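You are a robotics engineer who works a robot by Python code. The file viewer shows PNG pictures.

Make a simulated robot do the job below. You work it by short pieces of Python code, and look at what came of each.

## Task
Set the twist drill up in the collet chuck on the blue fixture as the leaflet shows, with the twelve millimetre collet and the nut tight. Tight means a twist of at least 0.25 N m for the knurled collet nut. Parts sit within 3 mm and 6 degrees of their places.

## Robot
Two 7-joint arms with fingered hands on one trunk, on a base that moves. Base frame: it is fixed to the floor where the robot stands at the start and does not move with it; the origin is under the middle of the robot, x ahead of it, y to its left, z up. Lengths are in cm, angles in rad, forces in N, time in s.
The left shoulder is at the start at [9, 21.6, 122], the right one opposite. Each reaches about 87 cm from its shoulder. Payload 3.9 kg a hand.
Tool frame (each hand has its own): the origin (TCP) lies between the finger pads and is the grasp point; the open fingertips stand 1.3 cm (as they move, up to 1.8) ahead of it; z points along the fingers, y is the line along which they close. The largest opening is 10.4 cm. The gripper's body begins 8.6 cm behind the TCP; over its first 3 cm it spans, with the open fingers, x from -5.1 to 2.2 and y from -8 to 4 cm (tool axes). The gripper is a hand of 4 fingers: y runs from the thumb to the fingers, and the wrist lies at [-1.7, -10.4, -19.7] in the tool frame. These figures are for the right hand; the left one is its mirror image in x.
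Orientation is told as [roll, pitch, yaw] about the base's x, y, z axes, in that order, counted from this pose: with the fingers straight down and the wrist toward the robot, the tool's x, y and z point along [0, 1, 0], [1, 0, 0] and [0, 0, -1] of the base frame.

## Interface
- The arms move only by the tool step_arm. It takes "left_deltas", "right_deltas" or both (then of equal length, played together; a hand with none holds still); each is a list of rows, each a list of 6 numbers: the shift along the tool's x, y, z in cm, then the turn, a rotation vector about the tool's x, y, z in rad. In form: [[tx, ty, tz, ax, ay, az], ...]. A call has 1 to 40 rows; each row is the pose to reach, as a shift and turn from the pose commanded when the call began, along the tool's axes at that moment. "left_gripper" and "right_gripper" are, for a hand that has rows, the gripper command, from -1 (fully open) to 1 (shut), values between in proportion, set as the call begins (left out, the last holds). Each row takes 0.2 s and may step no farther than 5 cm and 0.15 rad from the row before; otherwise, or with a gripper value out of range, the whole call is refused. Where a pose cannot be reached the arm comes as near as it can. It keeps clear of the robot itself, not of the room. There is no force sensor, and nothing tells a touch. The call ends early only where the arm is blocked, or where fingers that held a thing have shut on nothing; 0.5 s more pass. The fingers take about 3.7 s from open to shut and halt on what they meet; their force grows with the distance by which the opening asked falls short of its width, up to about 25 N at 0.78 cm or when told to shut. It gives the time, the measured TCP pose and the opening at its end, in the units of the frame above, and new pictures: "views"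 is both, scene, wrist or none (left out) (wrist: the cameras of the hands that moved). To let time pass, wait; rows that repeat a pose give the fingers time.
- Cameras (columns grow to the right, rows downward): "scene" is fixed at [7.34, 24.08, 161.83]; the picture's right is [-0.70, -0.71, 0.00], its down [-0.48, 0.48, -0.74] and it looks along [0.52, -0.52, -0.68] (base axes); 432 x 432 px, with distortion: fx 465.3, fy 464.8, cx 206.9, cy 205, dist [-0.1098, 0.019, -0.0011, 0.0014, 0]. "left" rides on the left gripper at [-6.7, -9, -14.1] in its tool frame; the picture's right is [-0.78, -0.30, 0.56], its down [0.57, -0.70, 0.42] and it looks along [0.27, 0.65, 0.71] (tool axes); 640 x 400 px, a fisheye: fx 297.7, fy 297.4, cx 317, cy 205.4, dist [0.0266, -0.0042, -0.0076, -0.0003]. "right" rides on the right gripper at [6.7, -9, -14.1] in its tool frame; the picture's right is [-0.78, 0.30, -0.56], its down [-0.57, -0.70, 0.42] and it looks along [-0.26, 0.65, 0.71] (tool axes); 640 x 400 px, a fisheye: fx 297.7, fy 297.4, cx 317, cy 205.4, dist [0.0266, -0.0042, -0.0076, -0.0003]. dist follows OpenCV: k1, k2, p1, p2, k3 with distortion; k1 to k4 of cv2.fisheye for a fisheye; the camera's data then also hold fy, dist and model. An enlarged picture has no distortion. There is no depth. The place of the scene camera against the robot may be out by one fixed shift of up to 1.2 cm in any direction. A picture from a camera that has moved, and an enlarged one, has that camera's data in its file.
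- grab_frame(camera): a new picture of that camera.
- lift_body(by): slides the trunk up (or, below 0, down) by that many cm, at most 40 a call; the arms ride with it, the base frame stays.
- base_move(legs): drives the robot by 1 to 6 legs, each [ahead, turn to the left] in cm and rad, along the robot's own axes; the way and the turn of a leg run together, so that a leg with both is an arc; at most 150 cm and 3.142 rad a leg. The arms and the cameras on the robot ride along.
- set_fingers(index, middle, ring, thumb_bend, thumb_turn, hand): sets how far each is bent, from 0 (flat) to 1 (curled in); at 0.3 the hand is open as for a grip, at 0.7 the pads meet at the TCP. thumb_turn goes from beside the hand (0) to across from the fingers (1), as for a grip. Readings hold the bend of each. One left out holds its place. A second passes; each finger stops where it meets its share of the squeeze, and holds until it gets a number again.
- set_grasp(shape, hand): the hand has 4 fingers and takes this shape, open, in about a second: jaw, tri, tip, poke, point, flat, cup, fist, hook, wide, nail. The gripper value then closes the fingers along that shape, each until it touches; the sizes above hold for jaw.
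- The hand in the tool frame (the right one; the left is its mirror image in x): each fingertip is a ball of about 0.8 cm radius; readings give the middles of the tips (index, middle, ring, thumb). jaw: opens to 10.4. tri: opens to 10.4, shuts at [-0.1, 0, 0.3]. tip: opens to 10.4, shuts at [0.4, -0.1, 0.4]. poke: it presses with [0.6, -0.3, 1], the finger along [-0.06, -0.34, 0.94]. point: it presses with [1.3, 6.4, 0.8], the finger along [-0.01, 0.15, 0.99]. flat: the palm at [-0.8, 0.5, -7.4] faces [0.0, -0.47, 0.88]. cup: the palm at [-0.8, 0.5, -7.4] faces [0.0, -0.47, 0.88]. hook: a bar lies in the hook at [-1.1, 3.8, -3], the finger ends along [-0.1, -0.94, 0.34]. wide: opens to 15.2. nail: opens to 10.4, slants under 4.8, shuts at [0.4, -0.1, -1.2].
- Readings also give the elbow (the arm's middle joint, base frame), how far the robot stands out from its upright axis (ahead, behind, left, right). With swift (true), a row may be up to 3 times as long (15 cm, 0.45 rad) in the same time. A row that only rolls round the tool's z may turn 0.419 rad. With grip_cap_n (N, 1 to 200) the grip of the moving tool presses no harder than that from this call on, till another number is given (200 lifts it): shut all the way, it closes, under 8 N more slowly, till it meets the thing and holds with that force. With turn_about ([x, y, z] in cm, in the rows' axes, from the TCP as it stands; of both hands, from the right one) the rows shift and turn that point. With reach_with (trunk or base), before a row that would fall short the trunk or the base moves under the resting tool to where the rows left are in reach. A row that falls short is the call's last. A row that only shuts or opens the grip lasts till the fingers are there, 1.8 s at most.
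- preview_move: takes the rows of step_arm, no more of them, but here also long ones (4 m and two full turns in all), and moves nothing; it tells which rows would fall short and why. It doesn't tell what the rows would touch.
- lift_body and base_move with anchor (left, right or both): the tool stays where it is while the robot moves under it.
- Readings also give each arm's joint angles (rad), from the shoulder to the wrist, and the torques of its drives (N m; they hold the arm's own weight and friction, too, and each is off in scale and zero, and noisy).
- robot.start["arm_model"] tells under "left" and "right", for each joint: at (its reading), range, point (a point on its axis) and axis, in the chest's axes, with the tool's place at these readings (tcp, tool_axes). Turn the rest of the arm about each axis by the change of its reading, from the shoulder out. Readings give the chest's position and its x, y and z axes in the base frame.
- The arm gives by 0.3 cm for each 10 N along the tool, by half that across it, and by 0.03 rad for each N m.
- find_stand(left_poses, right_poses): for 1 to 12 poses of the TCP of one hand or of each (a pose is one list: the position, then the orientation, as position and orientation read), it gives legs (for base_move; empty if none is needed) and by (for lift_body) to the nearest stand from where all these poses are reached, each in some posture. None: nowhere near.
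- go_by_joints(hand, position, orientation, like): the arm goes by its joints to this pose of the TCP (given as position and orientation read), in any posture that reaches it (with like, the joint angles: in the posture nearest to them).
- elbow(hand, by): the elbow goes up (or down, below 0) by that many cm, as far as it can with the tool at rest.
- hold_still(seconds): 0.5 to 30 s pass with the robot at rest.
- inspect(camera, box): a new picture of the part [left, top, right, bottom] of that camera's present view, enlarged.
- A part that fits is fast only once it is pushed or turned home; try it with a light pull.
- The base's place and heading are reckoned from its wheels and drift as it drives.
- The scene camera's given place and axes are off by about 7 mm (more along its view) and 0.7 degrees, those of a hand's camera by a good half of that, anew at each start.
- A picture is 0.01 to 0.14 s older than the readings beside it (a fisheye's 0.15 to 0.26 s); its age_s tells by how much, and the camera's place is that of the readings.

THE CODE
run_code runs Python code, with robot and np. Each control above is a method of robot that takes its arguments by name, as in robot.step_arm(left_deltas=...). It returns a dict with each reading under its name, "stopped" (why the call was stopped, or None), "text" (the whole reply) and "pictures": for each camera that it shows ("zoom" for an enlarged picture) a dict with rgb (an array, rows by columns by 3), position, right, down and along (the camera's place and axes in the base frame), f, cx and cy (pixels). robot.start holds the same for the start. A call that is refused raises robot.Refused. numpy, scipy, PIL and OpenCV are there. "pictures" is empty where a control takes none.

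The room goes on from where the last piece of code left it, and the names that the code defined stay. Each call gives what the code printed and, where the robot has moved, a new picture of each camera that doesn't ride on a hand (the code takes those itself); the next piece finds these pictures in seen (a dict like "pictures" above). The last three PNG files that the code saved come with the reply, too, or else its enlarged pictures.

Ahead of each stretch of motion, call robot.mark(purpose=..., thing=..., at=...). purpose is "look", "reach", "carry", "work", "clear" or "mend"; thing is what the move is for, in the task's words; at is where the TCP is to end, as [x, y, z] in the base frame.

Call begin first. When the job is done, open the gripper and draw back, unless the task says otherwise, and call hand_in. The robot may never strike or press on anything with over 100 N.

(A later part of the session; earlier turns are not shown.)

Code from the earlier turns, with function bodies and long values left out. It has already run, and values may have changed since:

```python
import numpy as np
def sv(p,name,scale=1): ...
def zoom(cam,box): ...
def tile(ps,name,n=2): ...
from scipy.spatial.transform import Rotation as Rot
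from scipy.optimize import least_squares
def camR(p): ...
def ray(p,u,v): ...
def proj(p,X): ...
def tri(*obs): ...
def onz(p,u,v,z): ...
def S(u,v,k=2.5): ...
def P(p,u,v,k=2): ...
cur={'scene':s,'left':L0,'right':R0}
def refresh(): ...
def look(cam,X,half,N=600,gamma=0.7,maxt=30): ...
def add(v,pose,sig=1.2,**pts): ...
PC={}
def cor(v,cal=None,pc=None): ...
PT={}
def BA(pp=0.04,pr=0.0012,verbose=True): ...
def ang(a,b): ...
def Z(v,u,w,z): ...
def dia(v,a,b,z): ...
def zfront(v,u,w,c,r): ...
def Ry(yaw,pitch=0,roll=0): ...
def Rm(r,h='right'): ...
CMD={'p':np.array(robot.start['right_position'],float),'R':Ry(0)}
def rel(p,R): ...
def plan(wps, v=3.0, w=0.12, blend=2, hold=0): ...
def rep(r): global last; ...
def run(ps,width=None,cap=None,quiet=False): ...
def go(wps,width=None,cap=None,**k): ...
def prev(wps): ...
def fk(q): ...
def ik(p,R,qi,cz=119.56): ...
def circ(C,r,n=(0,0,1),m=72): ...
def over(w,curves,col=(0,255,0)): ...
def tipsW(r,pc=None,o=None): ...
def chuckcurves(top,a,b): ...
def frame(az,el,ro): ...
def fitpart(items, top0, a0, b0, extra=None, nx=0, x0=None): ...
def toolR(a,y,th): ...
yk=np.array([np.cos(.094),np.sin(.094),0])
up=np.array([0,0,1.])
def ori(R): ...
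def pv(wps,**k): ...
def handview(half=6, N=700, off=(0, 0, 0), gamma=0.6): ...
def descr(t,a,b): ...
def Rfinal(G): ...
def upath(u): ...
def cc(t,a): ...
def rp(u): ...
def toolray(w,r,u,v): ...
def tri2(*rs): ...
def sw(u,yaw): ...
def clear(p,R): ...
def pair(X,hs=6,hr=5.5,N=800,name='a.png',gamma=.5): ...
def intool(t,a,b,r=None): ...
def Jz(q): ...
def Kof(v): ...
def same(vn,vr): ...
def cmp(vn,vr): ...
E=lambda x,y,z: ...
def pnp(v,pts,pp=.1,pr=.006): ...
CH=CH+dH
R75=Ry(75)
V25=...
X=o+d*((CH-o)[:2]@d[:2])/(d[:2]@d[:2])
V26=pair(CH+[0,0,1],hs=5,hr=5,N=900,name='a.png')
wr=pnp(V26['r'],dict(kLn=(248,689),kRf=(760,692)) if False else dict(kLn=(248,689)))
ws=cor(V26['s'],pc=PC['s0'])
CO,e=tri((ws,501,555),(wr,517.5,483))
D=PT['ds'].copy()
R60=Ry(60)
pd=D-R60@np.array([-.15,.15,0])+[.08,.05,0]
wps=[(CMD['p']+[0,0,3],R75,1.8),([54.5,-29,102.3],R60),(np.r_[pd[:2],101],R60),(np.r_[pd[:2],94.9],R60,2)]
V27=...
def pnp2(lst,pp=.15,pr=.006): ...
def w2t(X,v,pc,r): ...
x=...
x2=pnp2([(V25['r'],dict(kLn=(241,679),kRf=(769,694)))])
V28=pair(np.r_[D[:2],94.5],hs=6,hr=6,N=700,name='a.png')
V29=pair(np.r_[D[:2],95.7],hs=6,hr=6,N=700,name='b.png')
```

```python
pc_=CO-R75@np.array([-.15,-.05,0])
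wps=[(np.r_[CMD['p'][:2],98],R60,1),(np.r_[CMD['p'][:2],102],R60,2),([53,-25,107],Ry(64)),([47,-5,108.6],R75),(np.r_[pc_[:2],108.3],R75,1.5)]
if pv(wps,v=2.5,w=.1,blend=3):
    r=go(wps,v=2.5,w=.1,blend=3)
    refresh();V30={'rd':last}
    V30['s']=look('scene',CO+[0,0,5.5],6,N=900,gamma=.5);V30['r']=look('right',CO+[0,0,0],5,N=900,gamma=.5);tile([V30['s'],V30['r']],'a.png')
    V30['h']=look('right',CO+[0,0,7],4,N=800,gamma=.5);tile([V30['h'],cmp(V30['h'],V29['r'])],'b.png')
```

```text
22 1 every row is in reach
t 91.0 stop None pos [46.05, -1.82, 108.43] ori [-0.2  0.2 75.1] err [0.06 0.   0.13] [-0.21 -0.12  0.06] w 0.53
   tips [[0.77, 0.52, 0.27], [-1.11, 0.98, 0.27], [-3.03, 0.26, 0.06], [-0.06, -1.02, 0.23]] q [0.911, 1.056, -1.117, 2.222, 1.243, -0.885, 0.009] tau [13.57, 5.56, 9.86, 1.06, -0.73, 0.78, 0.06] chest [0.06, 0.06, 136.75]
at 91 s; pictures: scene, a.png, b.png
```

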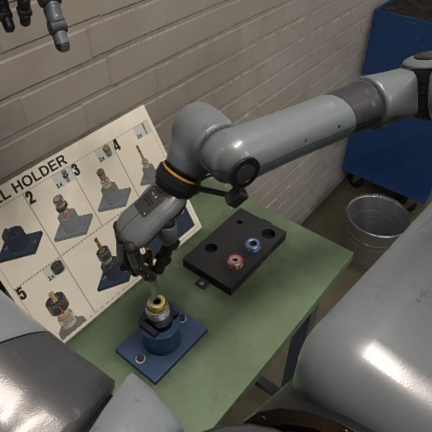

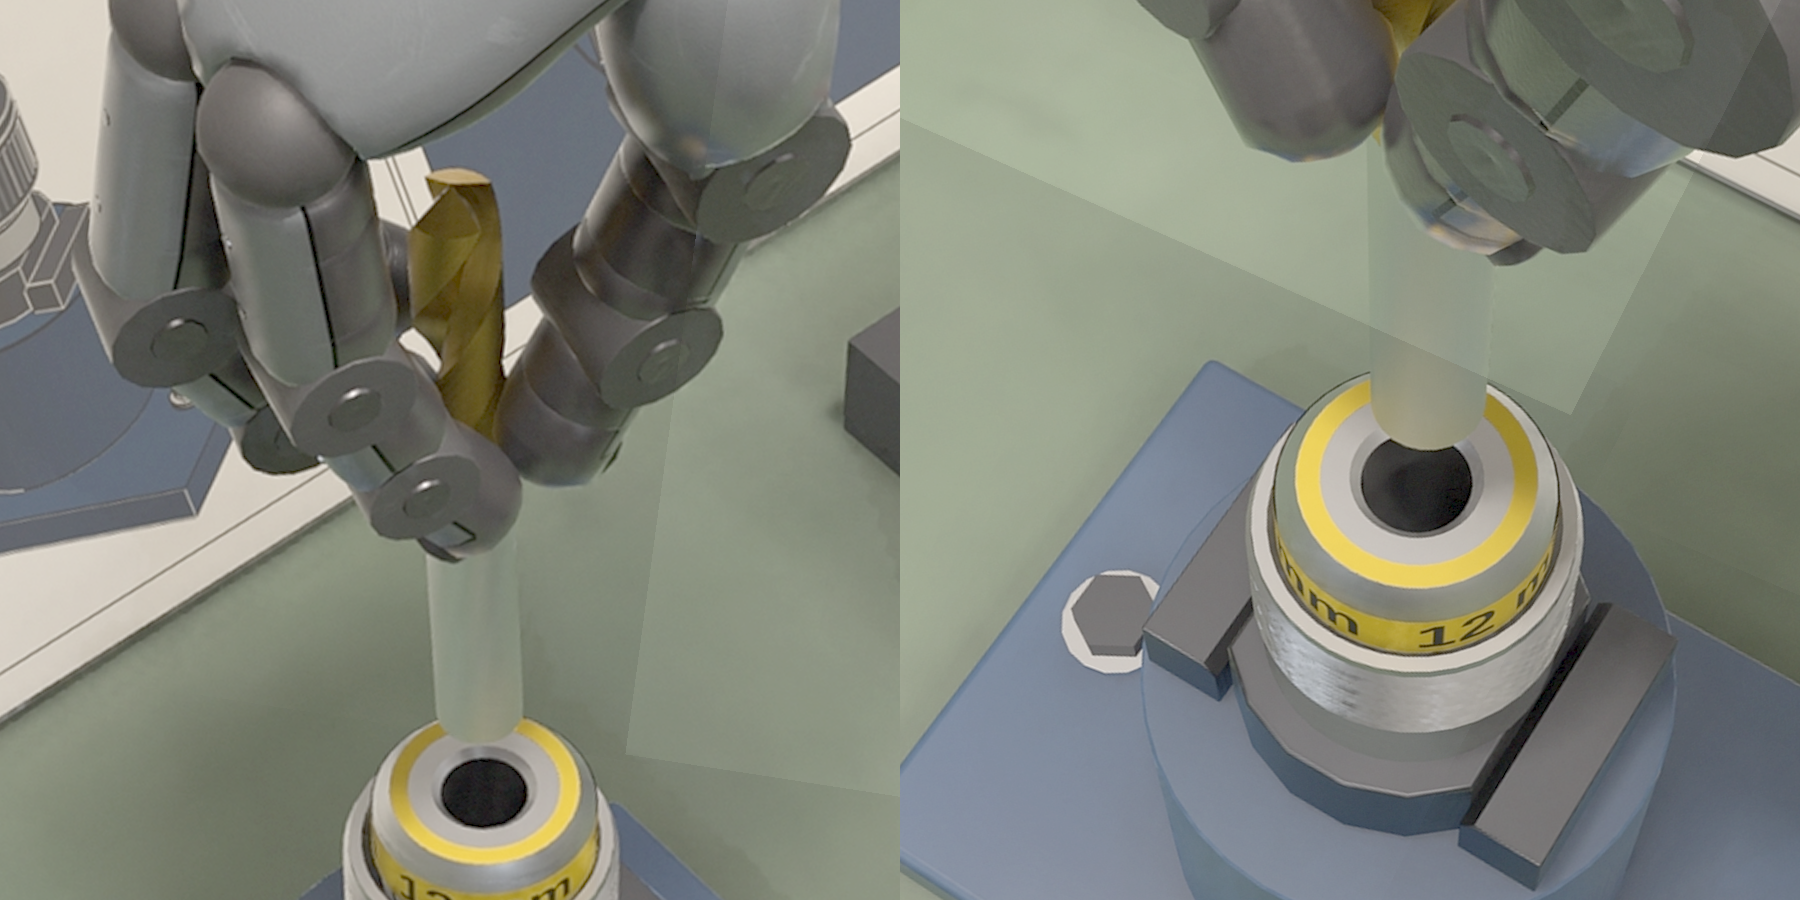

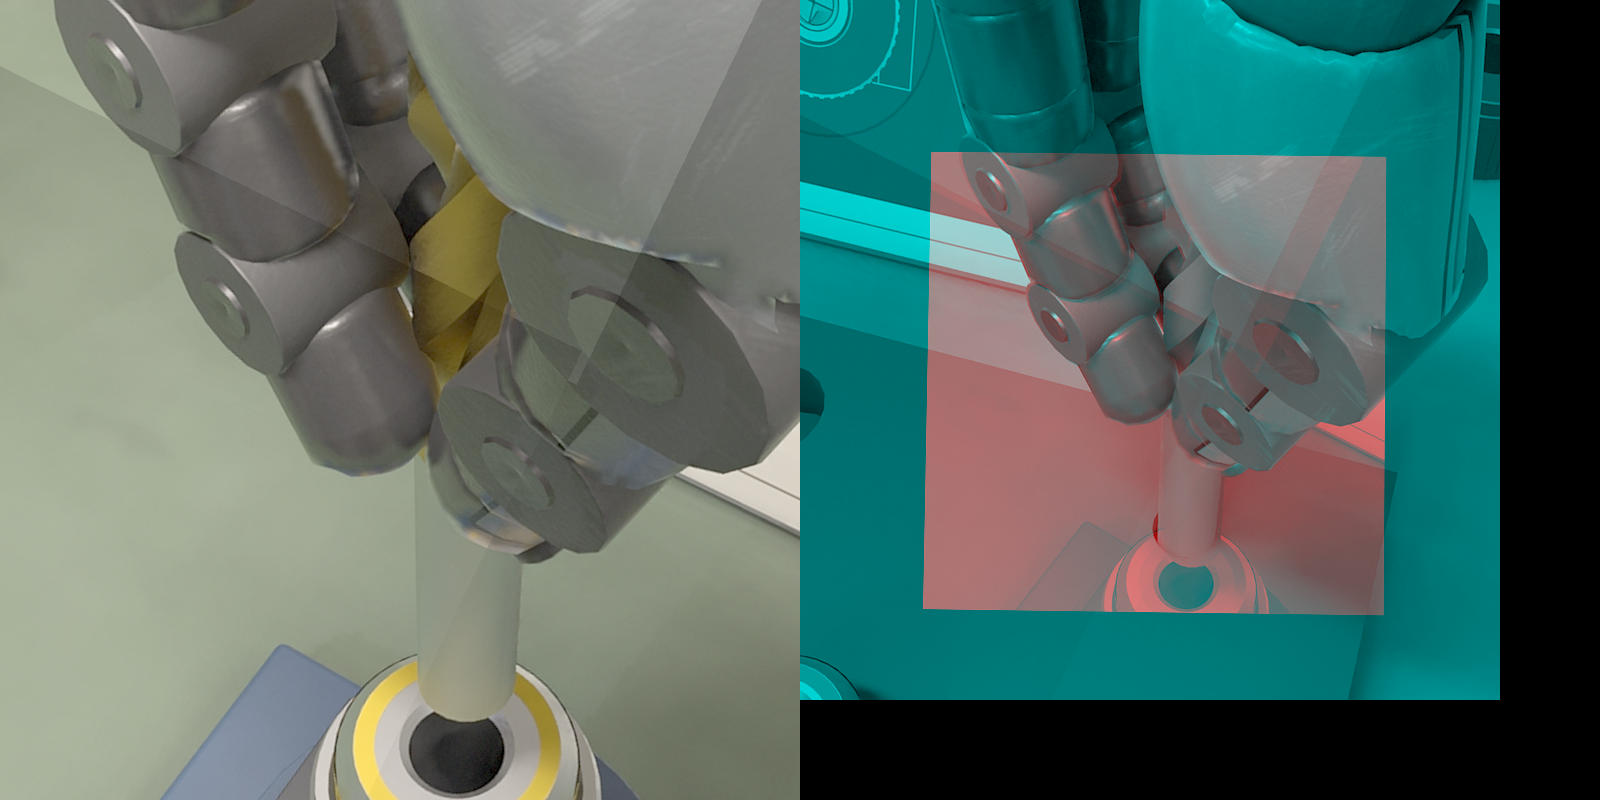

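```python
PT['CO']=CO
x=pnp2([(V30['r'],dict(kLn=(242,632),kRn=(639,863),kRf=(777,639),CO=(516.5,477)))])
wr=cor(V30['r'],pc=x);wh=cor(V30['h'],pc=x);ws=cor(V30['s'],pc=PC['s0']);print(proj(ws,CO))
it=[(ws,'sil',.6,[(411,260),(427,560),(437,712),(502,260),(518,545),(523,705)]),(ws,'pt',(0,0,0),[(452,183)]),(ws,'circ',lambda e:(e[0],.58),[(482,742)]),
(wr,'sil',.6,[(467,160),(471,395),(591,275),(587,395)]),(wr,'circ',lambda e:(e[0],.58),[(530,450)]),(wh,'sil',.6,[(411,280),(415,470),(522,570)])]
td,ad,_=fitpart(it,CO+[0,0,12.3],up,-yk,x0=[10.8],extra=lambda t,a,b,e:[(e[0]-10.8)/.2])
ed=td-10.85*ad;print('end-CO',(ed-CO).round(2),'a',ad.round(3),np.degrees(np.arccos(ad[2])))
```

```text
pnp [-0.1 -1.3  0.6  1.1 -0.2 -0.5 -0.4  0.6 -0.9  0.1  0.5  0.8 -0.3 -0.5]
[[485.14390447 787.69054828]]
res [-1.4  0.5  0.2 -1.2  1.1 -0.3  0.1 -0.1 -0.6  0.   0.1 -1.8  0.4  0.6 -0.2 -0.4 -0.2 -0.   0.   0.   0.1  0.  -0.  -0.7] x [10.66]
end-CO [ 0.13 -0.03  1.44] a [0.012 0.021 1.   ] 1.3966048823203696
at 91 s; pictures: none, as the robot has not moved
```

```python
ed=td-10.7*ad
k=np.cross(ad,up);Q=Rot.from_rotvec(k).as_matrix()
p=CO+[0,0,.25]+Q@(CMD['p']-ed);Rn=Q@CMD['R']
r=go([(p,Rn)],v=.6)
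V31=pair(CO+[0,0,1.5],hs=3.5,hr=3.5,N=800,name='a.png',gamma=.8)
```

```text
t 92.3 stop None pos [45.93, -2.02, 106.93] ori [-0.5 -1.1 75. ] err [ 0.16 -0.09 -0.03] [-0.23 -0.08 -0.01] w 0.53
   tips [[0.77, 0.52, 0.27], [-1.11, 0.98, 0.27], [-3.03, 0.26, 0.06], [-0.06, -1.02, 0.23]] q [0.874, 1.058, -1.129, 2.218, 1.204, -0.843, -0.005] tau [13.03, 4.64, 9.37, 1.15, -0.87, 0.78, 0.08] chest [0.05, 0.05, 136.75]
at 92 s; pictures: scene, a.png
```

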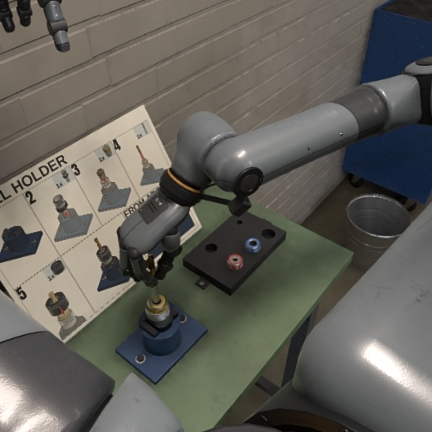

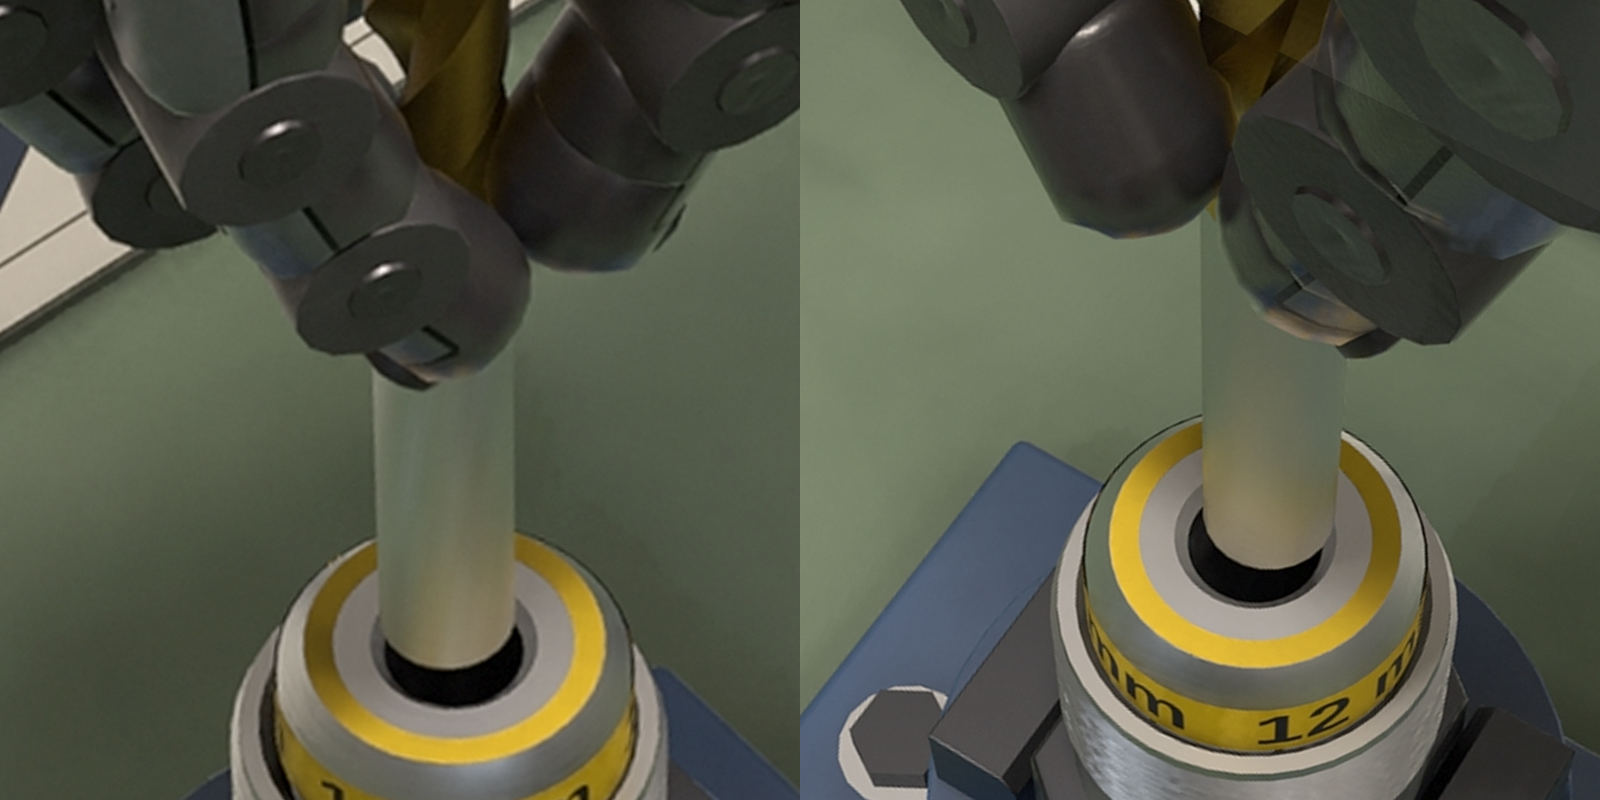

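```python
def lat(V,ds,dr,X):
    A=np.array([V['s']['right'][:2],V['r']['right'][:2]]);b=[d*((X-V[k]['position'])@V[k]['along'])/V[k]['f'] for k,d in(('s',ds),('r',dr))]
    return np.linalg.solve(A,b)
o=lat(V31,-8,14,CO);print(o)
r=go([(CMD['p']-np.r_[o,.1],Rn)],v=.6,blend=1)
V32=pair(CO+[0,0,1.5],hs=3.5,hr=3.5,N=800,name='a.png',gamma=.8)
```

```text
[ 0.17265895 -0.03013622]
t 93.2 stop None pos [45.55, -1.99, 106.74] ori [-0.5 -1.1 75. ] err [-0.05 -0.09 -0.12] [-0.23 -0.08 -0.01] w 0.36
   tips [[0.77, 0.52, 0.27], [-1.1, 0.93, 0.47], [-3.03, 0.26, 0.06], [0.01, -1.14, 0.15]] q [0.867, 1.059, -1.133, 2.225, 1.194, -0.84, 0.0] tau [13.9, 4.74, 9.31, 1.47, -0.87, 0.72, 0.11] chest [0.06, 0.05, 136.75]
at 93 s; pictures: scene, a.png
```

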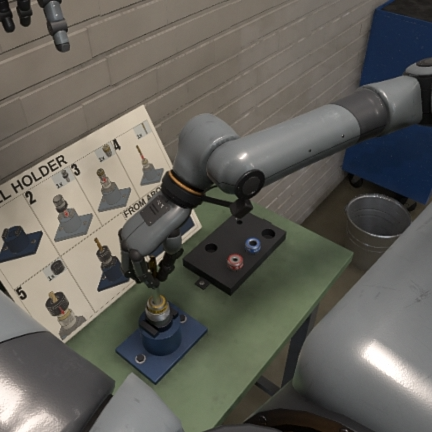

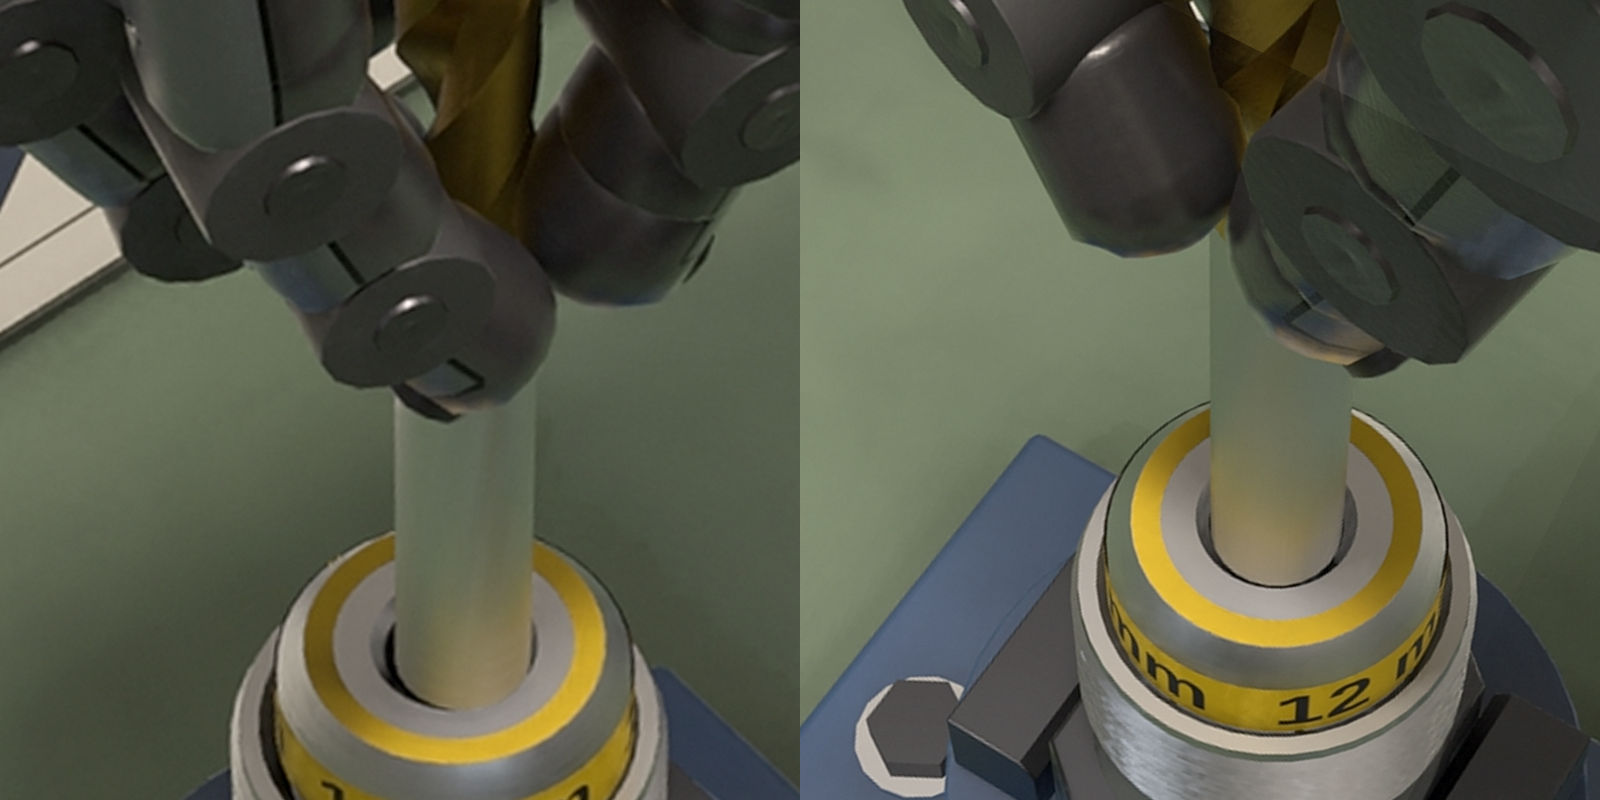

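```python
o=lat(V32,8,1,CO);print(o);p=CMD['p']-np.r_[o*.8,0]
r=go([(p-[0,0,.2],Rn),(p-[0,0,1.5],Rn)],v=.3)
V33=pair(CO+[0,0,3],hs=5,hr=5,N=800,name='a.png',gamma=.7);sv(cmp(V33['r'],V30['h']),'b.png')
```

```text
[-0.05093304 -0.05144337]
t 95.2 stop None pos [45.46, -1.91, 105.42] ori [-0.5 -1.1 75. ] err [-0.18 -0.05  0.06] [-0.23 -0.08 -0.01] w 0.38
   tips [[0.77, 0.52, 0.27], [-1.1, 0.92, 0.22], [-3.03, 0.26, 0.06], [-0.02, -1.0, 0.18]] q [0.846, 1.042, -1.152, 2.204, 1.161, -0.824, -0.007] tau [13.33, 5.06, 9.49, 1.54, -0.66, 0.91, 0.02] chest [0.06, 0.05, 136.75]
at 95 s; pictures: scene, a.png, b.png
```

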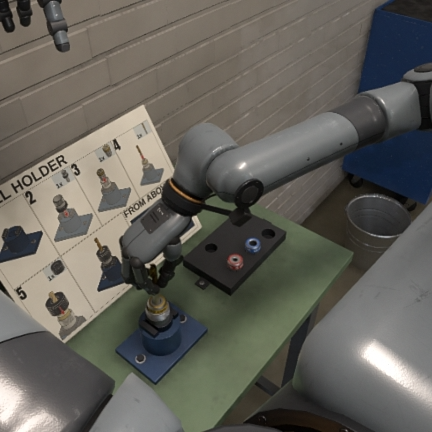

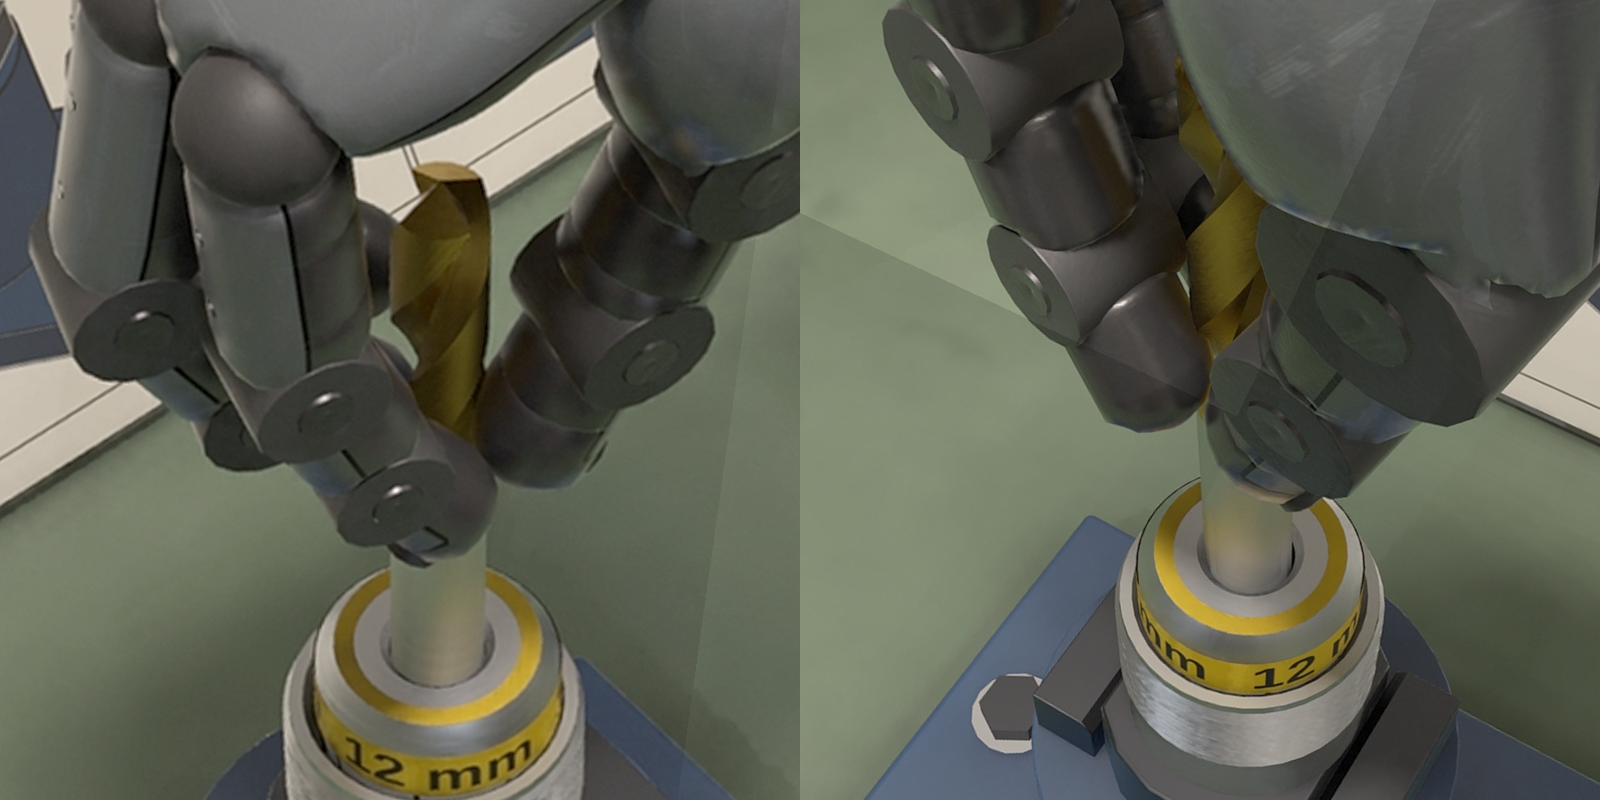

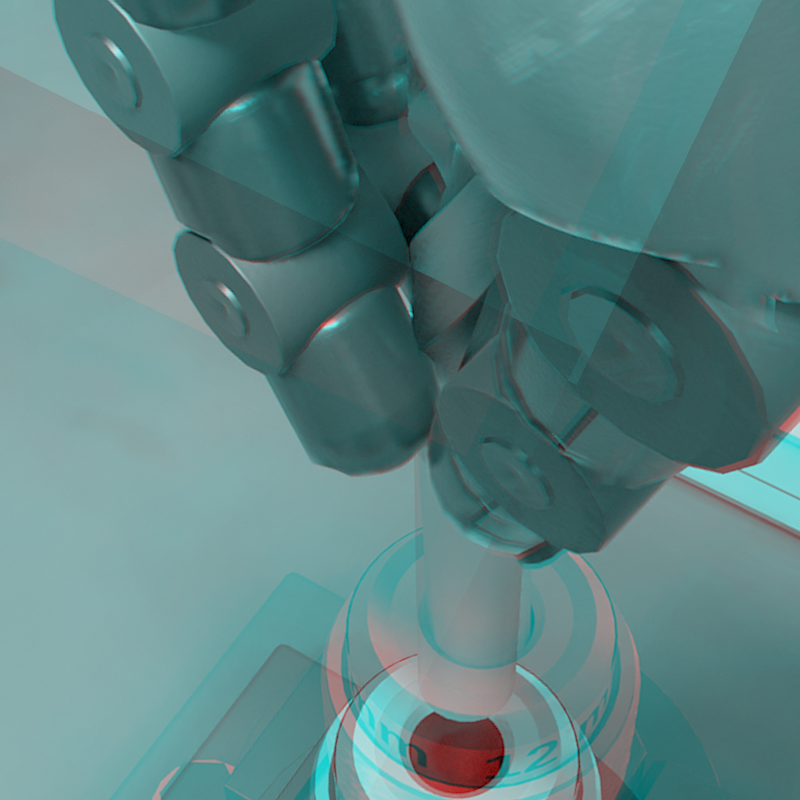

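```python
r=go([(CMD['p']+[.08,0,-.5],Rn),(CMD['p']+[.1,0,-3.15],Rn)],v=.5)
V34=pair(CO+[0,0,3],hs=5,hr=5,N=800,name='a.png',gamma=.7);sv(cmp(V34['r'],V30['h']),'b.png')
robot.mark(purpose='clear',thing='twist drill',at=[float(CMD['p'][0]),float(CMD['p'][1]),109.5])
r=run([(CMD['p'],CMD['R'])]*2,width=3.0)
V35=pair(CO+[0,0,3],hs=5,hr=5,N=800,name='c.png',gamma=.7)
```

```text
t 97.2 stop None pos [45.72, -1.87, 102.51] ori [-0.7 -1.1 75.1] err [-0.02 -0.01  0.3 ] [-0.33 -0.23  0.1 ] w 0.39
   tips [[0.77, 0.52, 0.27], [-1.1, 0.92, 0.22], [-3.03, 0.26, 0.06], [0.17, -1.0, 0.25]] q [0.81, 1.005, -1.185, 2.154, 1.108, -0.785, -0.028] tau [10.71, 4.84, 6.61, 1.01, -0.5, 0.27, 0.0] chest [-0.01, -0.06, 136.67]
t 98.7 stop None pos [45.66, -1.97, 102.29] ori [-0.5 -1.1 75.1] err [-0.08 -0.11  0.08] [-0.21 -0.02  0.05] w 2.97
   tips [[0.89, 2.19, 0.48], [-1.09, 2.34, 0.28], [-3.08, 2.23, 0.05], [0.05, -2.28, 0.29]] q [0.808, 1.004, -1.189, 2.15, 1.107, -0.785, -0.028] tau [13.29, 4.94, 8.92, 2.01, -0.74, 0.75, 0.05] chest [0.04, -0.13, 136.64]
at 99 s; pictures: scene, a.png, b.png, c.png
```

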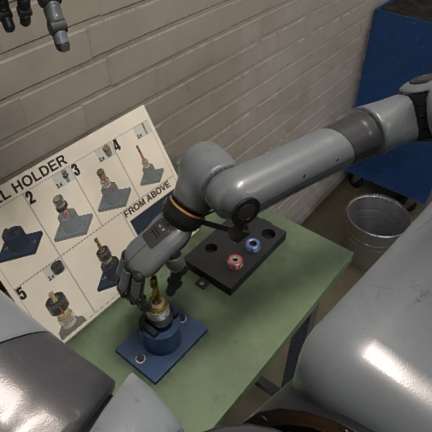

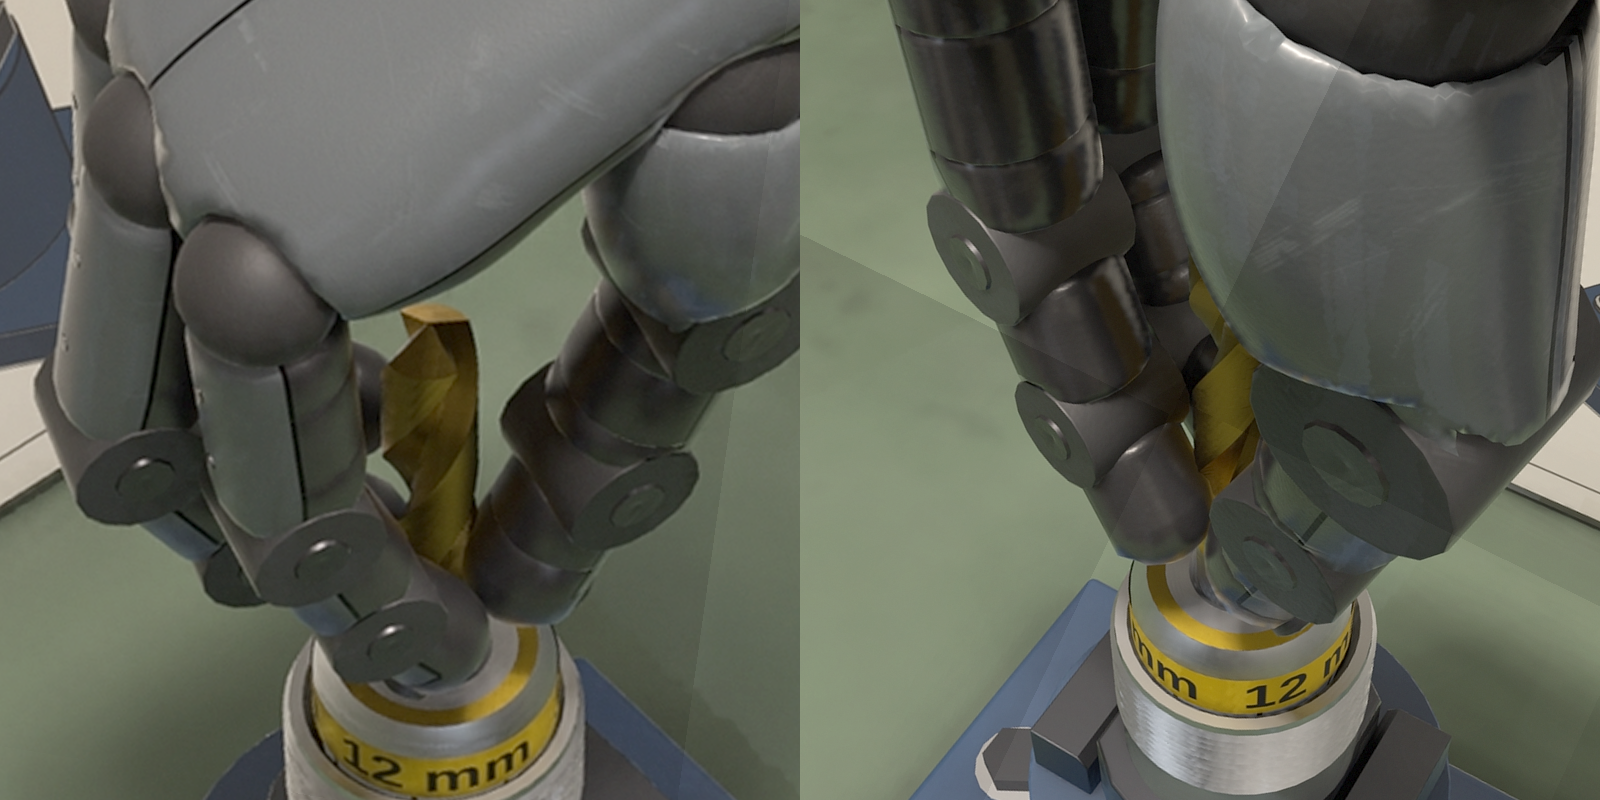

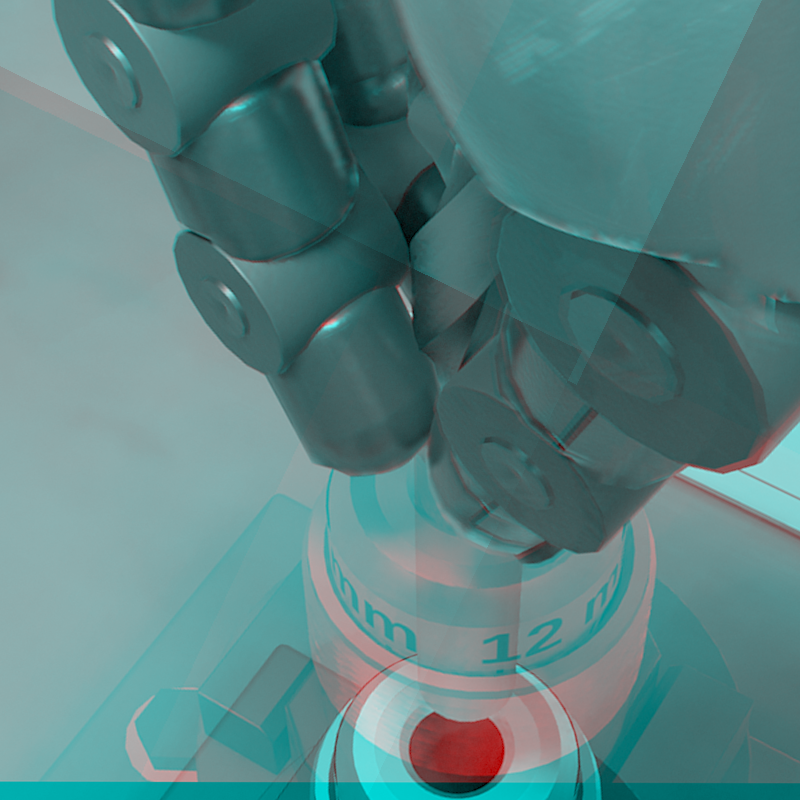

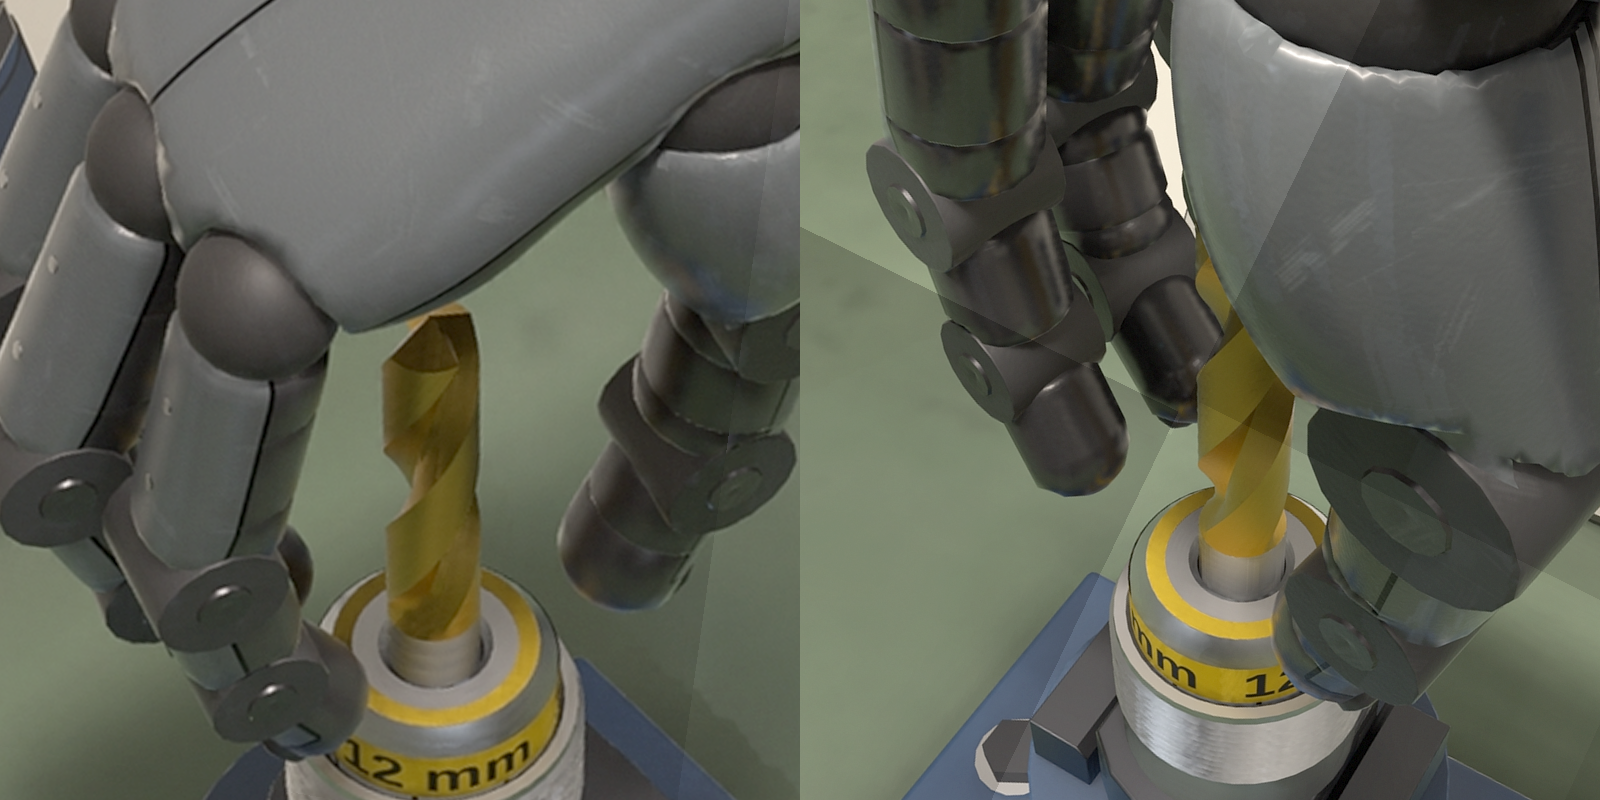

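```python
ws=cor(V35['s'],pc=PC['s0']);o,d=ray(ws,430,318);DT=o+d*((CO-o)[:2]@d[:2])/(d[:2]@d[:2]);print('drill tip',DT,DT-CO)
NU=PT['nut'].copy();print(NU);R20=Ry(20)
pn=NU-R20@np.array([-.15,.1,0])+[.05,.05,0]
w1=[(np.r_[CMD['p'][:2],109.3],R75,2)]
w2=[([54,-20,109],Ry(52)),([68,-35.5,100],R20),(np.r_[pn[:2],96],R20),(np.r_[pn[:2],93],R20,2)]
pv(w1+w2+[(np.r_[pn[:2],89.5],R20,2)],v=3.2)
for cz in(136.6,130,124):
    q,e=ik(np.r_[pn[:2],89.5],R20,np.array(last['right_joint angles']),cz);print(cz,q.round(2),round(e,2))
    q=np.array(last['right_joint angles'])
    for y in(120,150,180):q,e=ik([46.1,-1.9,100],Ry(y),q,cz);print('  ',y,q.round(2),round(e,2))
    q=np.array(last['right_joint angles'])
    for y in(30,0,-20,-40,-60):q,e=ik([46.1,-1.9,100],Ry(y),q,cz);print('  ',y,q.round(2),round(e,2))
```

```text
drill tip [ 46.14894833  -1.86646589 106.67794502] [0.02894833 0.04353411 6.46794502]
[ 74.01036932 -35.44520186  90.68644968]
25 1 right hand would fall short: row 24, 25 (row 24: the arm is stretched; short by 1.3 cm and 0.0 rad; the last pose is in reach with the trunk moved by -5.0 cm; with reach_with the robot looks for a place from which the rows are in reach)
136.6 [ 0.98  0.52 -0.88  0.36  1.59 -0.62 -0.65] 0.91
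   120 [ 1.22  0.85 -1.45  1.77  2.   -0.95 -1.19] 0.0
   150 [ 1.26  0.67 -1.43  1.55  2.07 -1.31 -1.65] 0.0
   180 [ 1.37  0.5  -1.53  1.41  2.08 -1.54 -2.06] 0.0
   30 [ 0.53  0.81 -1.14  2.16  0.29 -1.14  0.92] 0.0
   0 [ 0.47  0.59 -1.14  2.1   0.03 -1.53  1.34] 0.0
   -20 [ 0.43  0.41 -1.1   1.99 -0.09 -1.77  1.54] 0.0
   -40 [ 0.17 -0.01 -0.86  1.77 -0.55 -1.86  1.43] 0.0
   -60 [ 0.14 -0.26 -0.72  1.58 -0.78 -1.93  1.59] 0.0
130 [ 0.86  0.69 -0.73  0.78  1.28 -0.76 -0.33] 0.0
   120 [ 1.27  0.92 -1.35  1.86  2.04 -1.04 -1.11] 0.0
   150 [ 1.41  0.75 -1.45  1.64  2.21 -1.32 -1.61] 0.0
   180 [ 1.5   0.58 -1.52  1.51  2.2  -1.58 -2.01] 0.0
   30 [ 0.59  0.82 -1.03  2.29  0.43 -1.29  0.9 ] 0.0
   0 [ 0.61  0.65 -1.11  2.23  0.2  -1.67  1.38] 0.0
   -20 [ 0.83  0.64 -1.27  2.18  0.35 -1.87  1.85] 0.0
   -40 [ 1.56  0.65 -1.77  2.16  1.02 -1.67  2.61] 0.0
   -60 [ 1.78  0.52 -1.87  2.04  1.4  -1.59  2.91] 0.0
124 [ 0.88  0.84 -0.8   1.    1.3  -0.83 -0.18] 0.0
   120 [ 1.25  0.96 -1.17  1.91  2.04 -1.18 -1.01] 0.0
   150 [ 1.44  0.8  -1.34  1.69  2.24 -1.42 -1.53] 0.0
   180 [ 1.59  0.64 -1.48  1.55  2.29 -1.64 -1.97] 0.0
   30 [ 0.87  0.99 -1.11  2.39  0.65 -1.28  1.05] 0.0
   0 [ 0.98  0.84 -1.24  2.36  0.54 -1.66  1.62] 0.0
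   -20 [ 1.66  0.84 -1.75  2.34  0.94 -1.53  2.29] 0.0
   -40 [ 1.65  0.73 -1.67  2.23  1.15 -1.72  2.56] 0.0
   -60 [ 1.93  0.59 -1.83  2.1   1.55 -1.59  2.86] 0.0
at 99 s; pictures: scene
```

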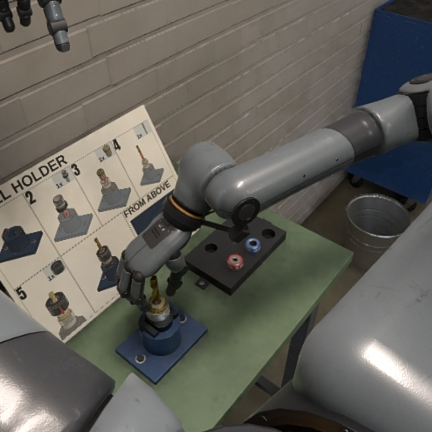

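```python
w2=[([54,-22,109],Ry(50)),([65,-35.5,102],R20),(np.r_[pn[:2],99],R20)]
if pv(w1+w2,v=3.2):
    robot.mark(purpose='reach',thing='knurled collet nut',at=[float(pn[0]),float(pn[1]),89.6])
    r=go(w1+w2,v=3.2,width=7.0)
    r=robot.lift_body(by=-6);CMD['p']=CMD['p']-[0,0,6];rep(r)
    V36=pair(NU+[0,0,0],hs=6,hr=6,N=900,name='a.png',gamma=.5);sv(cur['right'],'b.png',2)
```

```text
22 1 every row is in reach
t 103.6 stop None pos [73.88, -35.47, 99.0] ori [-0.1  0.  19.7] err [-0.04 -0.18  0.  ] [-0.05 -0.02 -0.35] w 6.77
   tips [[1.06, 4.14, 0.33], [-1.17, 4.18, 0.29], [-3.25, 4.34, 0.05], [0.01, -4.33, 0.27]] q [0.948, 0.862, -1.026, 0.944, 1.463, -0.693, -0.188] tau [19.03, 10.44, 7.29, 0.08, -0.74, 0.84, 0.07] chest [-0.04, -0.04, 136.57]
t 104.9 stop None pos [73.76, -35.4, 93.14] ori [-0.1 -0.1 19.7] err [-0.16 -0.11  0.14] [-0.07 -0.15 -0.35] w 6.77
   tips [[1.06, 4.14, 0.33], [-1.17, 4.18, 0.29], [-3.25, 4.34, 0.05], [0.01, -4.33, 0.27]] q [0.955, 0.867, -1.045, 0.948, 1.471, -0.682, -0.182] tau [18.72, 9.68, 7.68, -0.71, -0.59, 0.81, 0.02] chest [0.07, -0.07, 130.71]
at 105 s; pictures: scene, a.png, b.png
```

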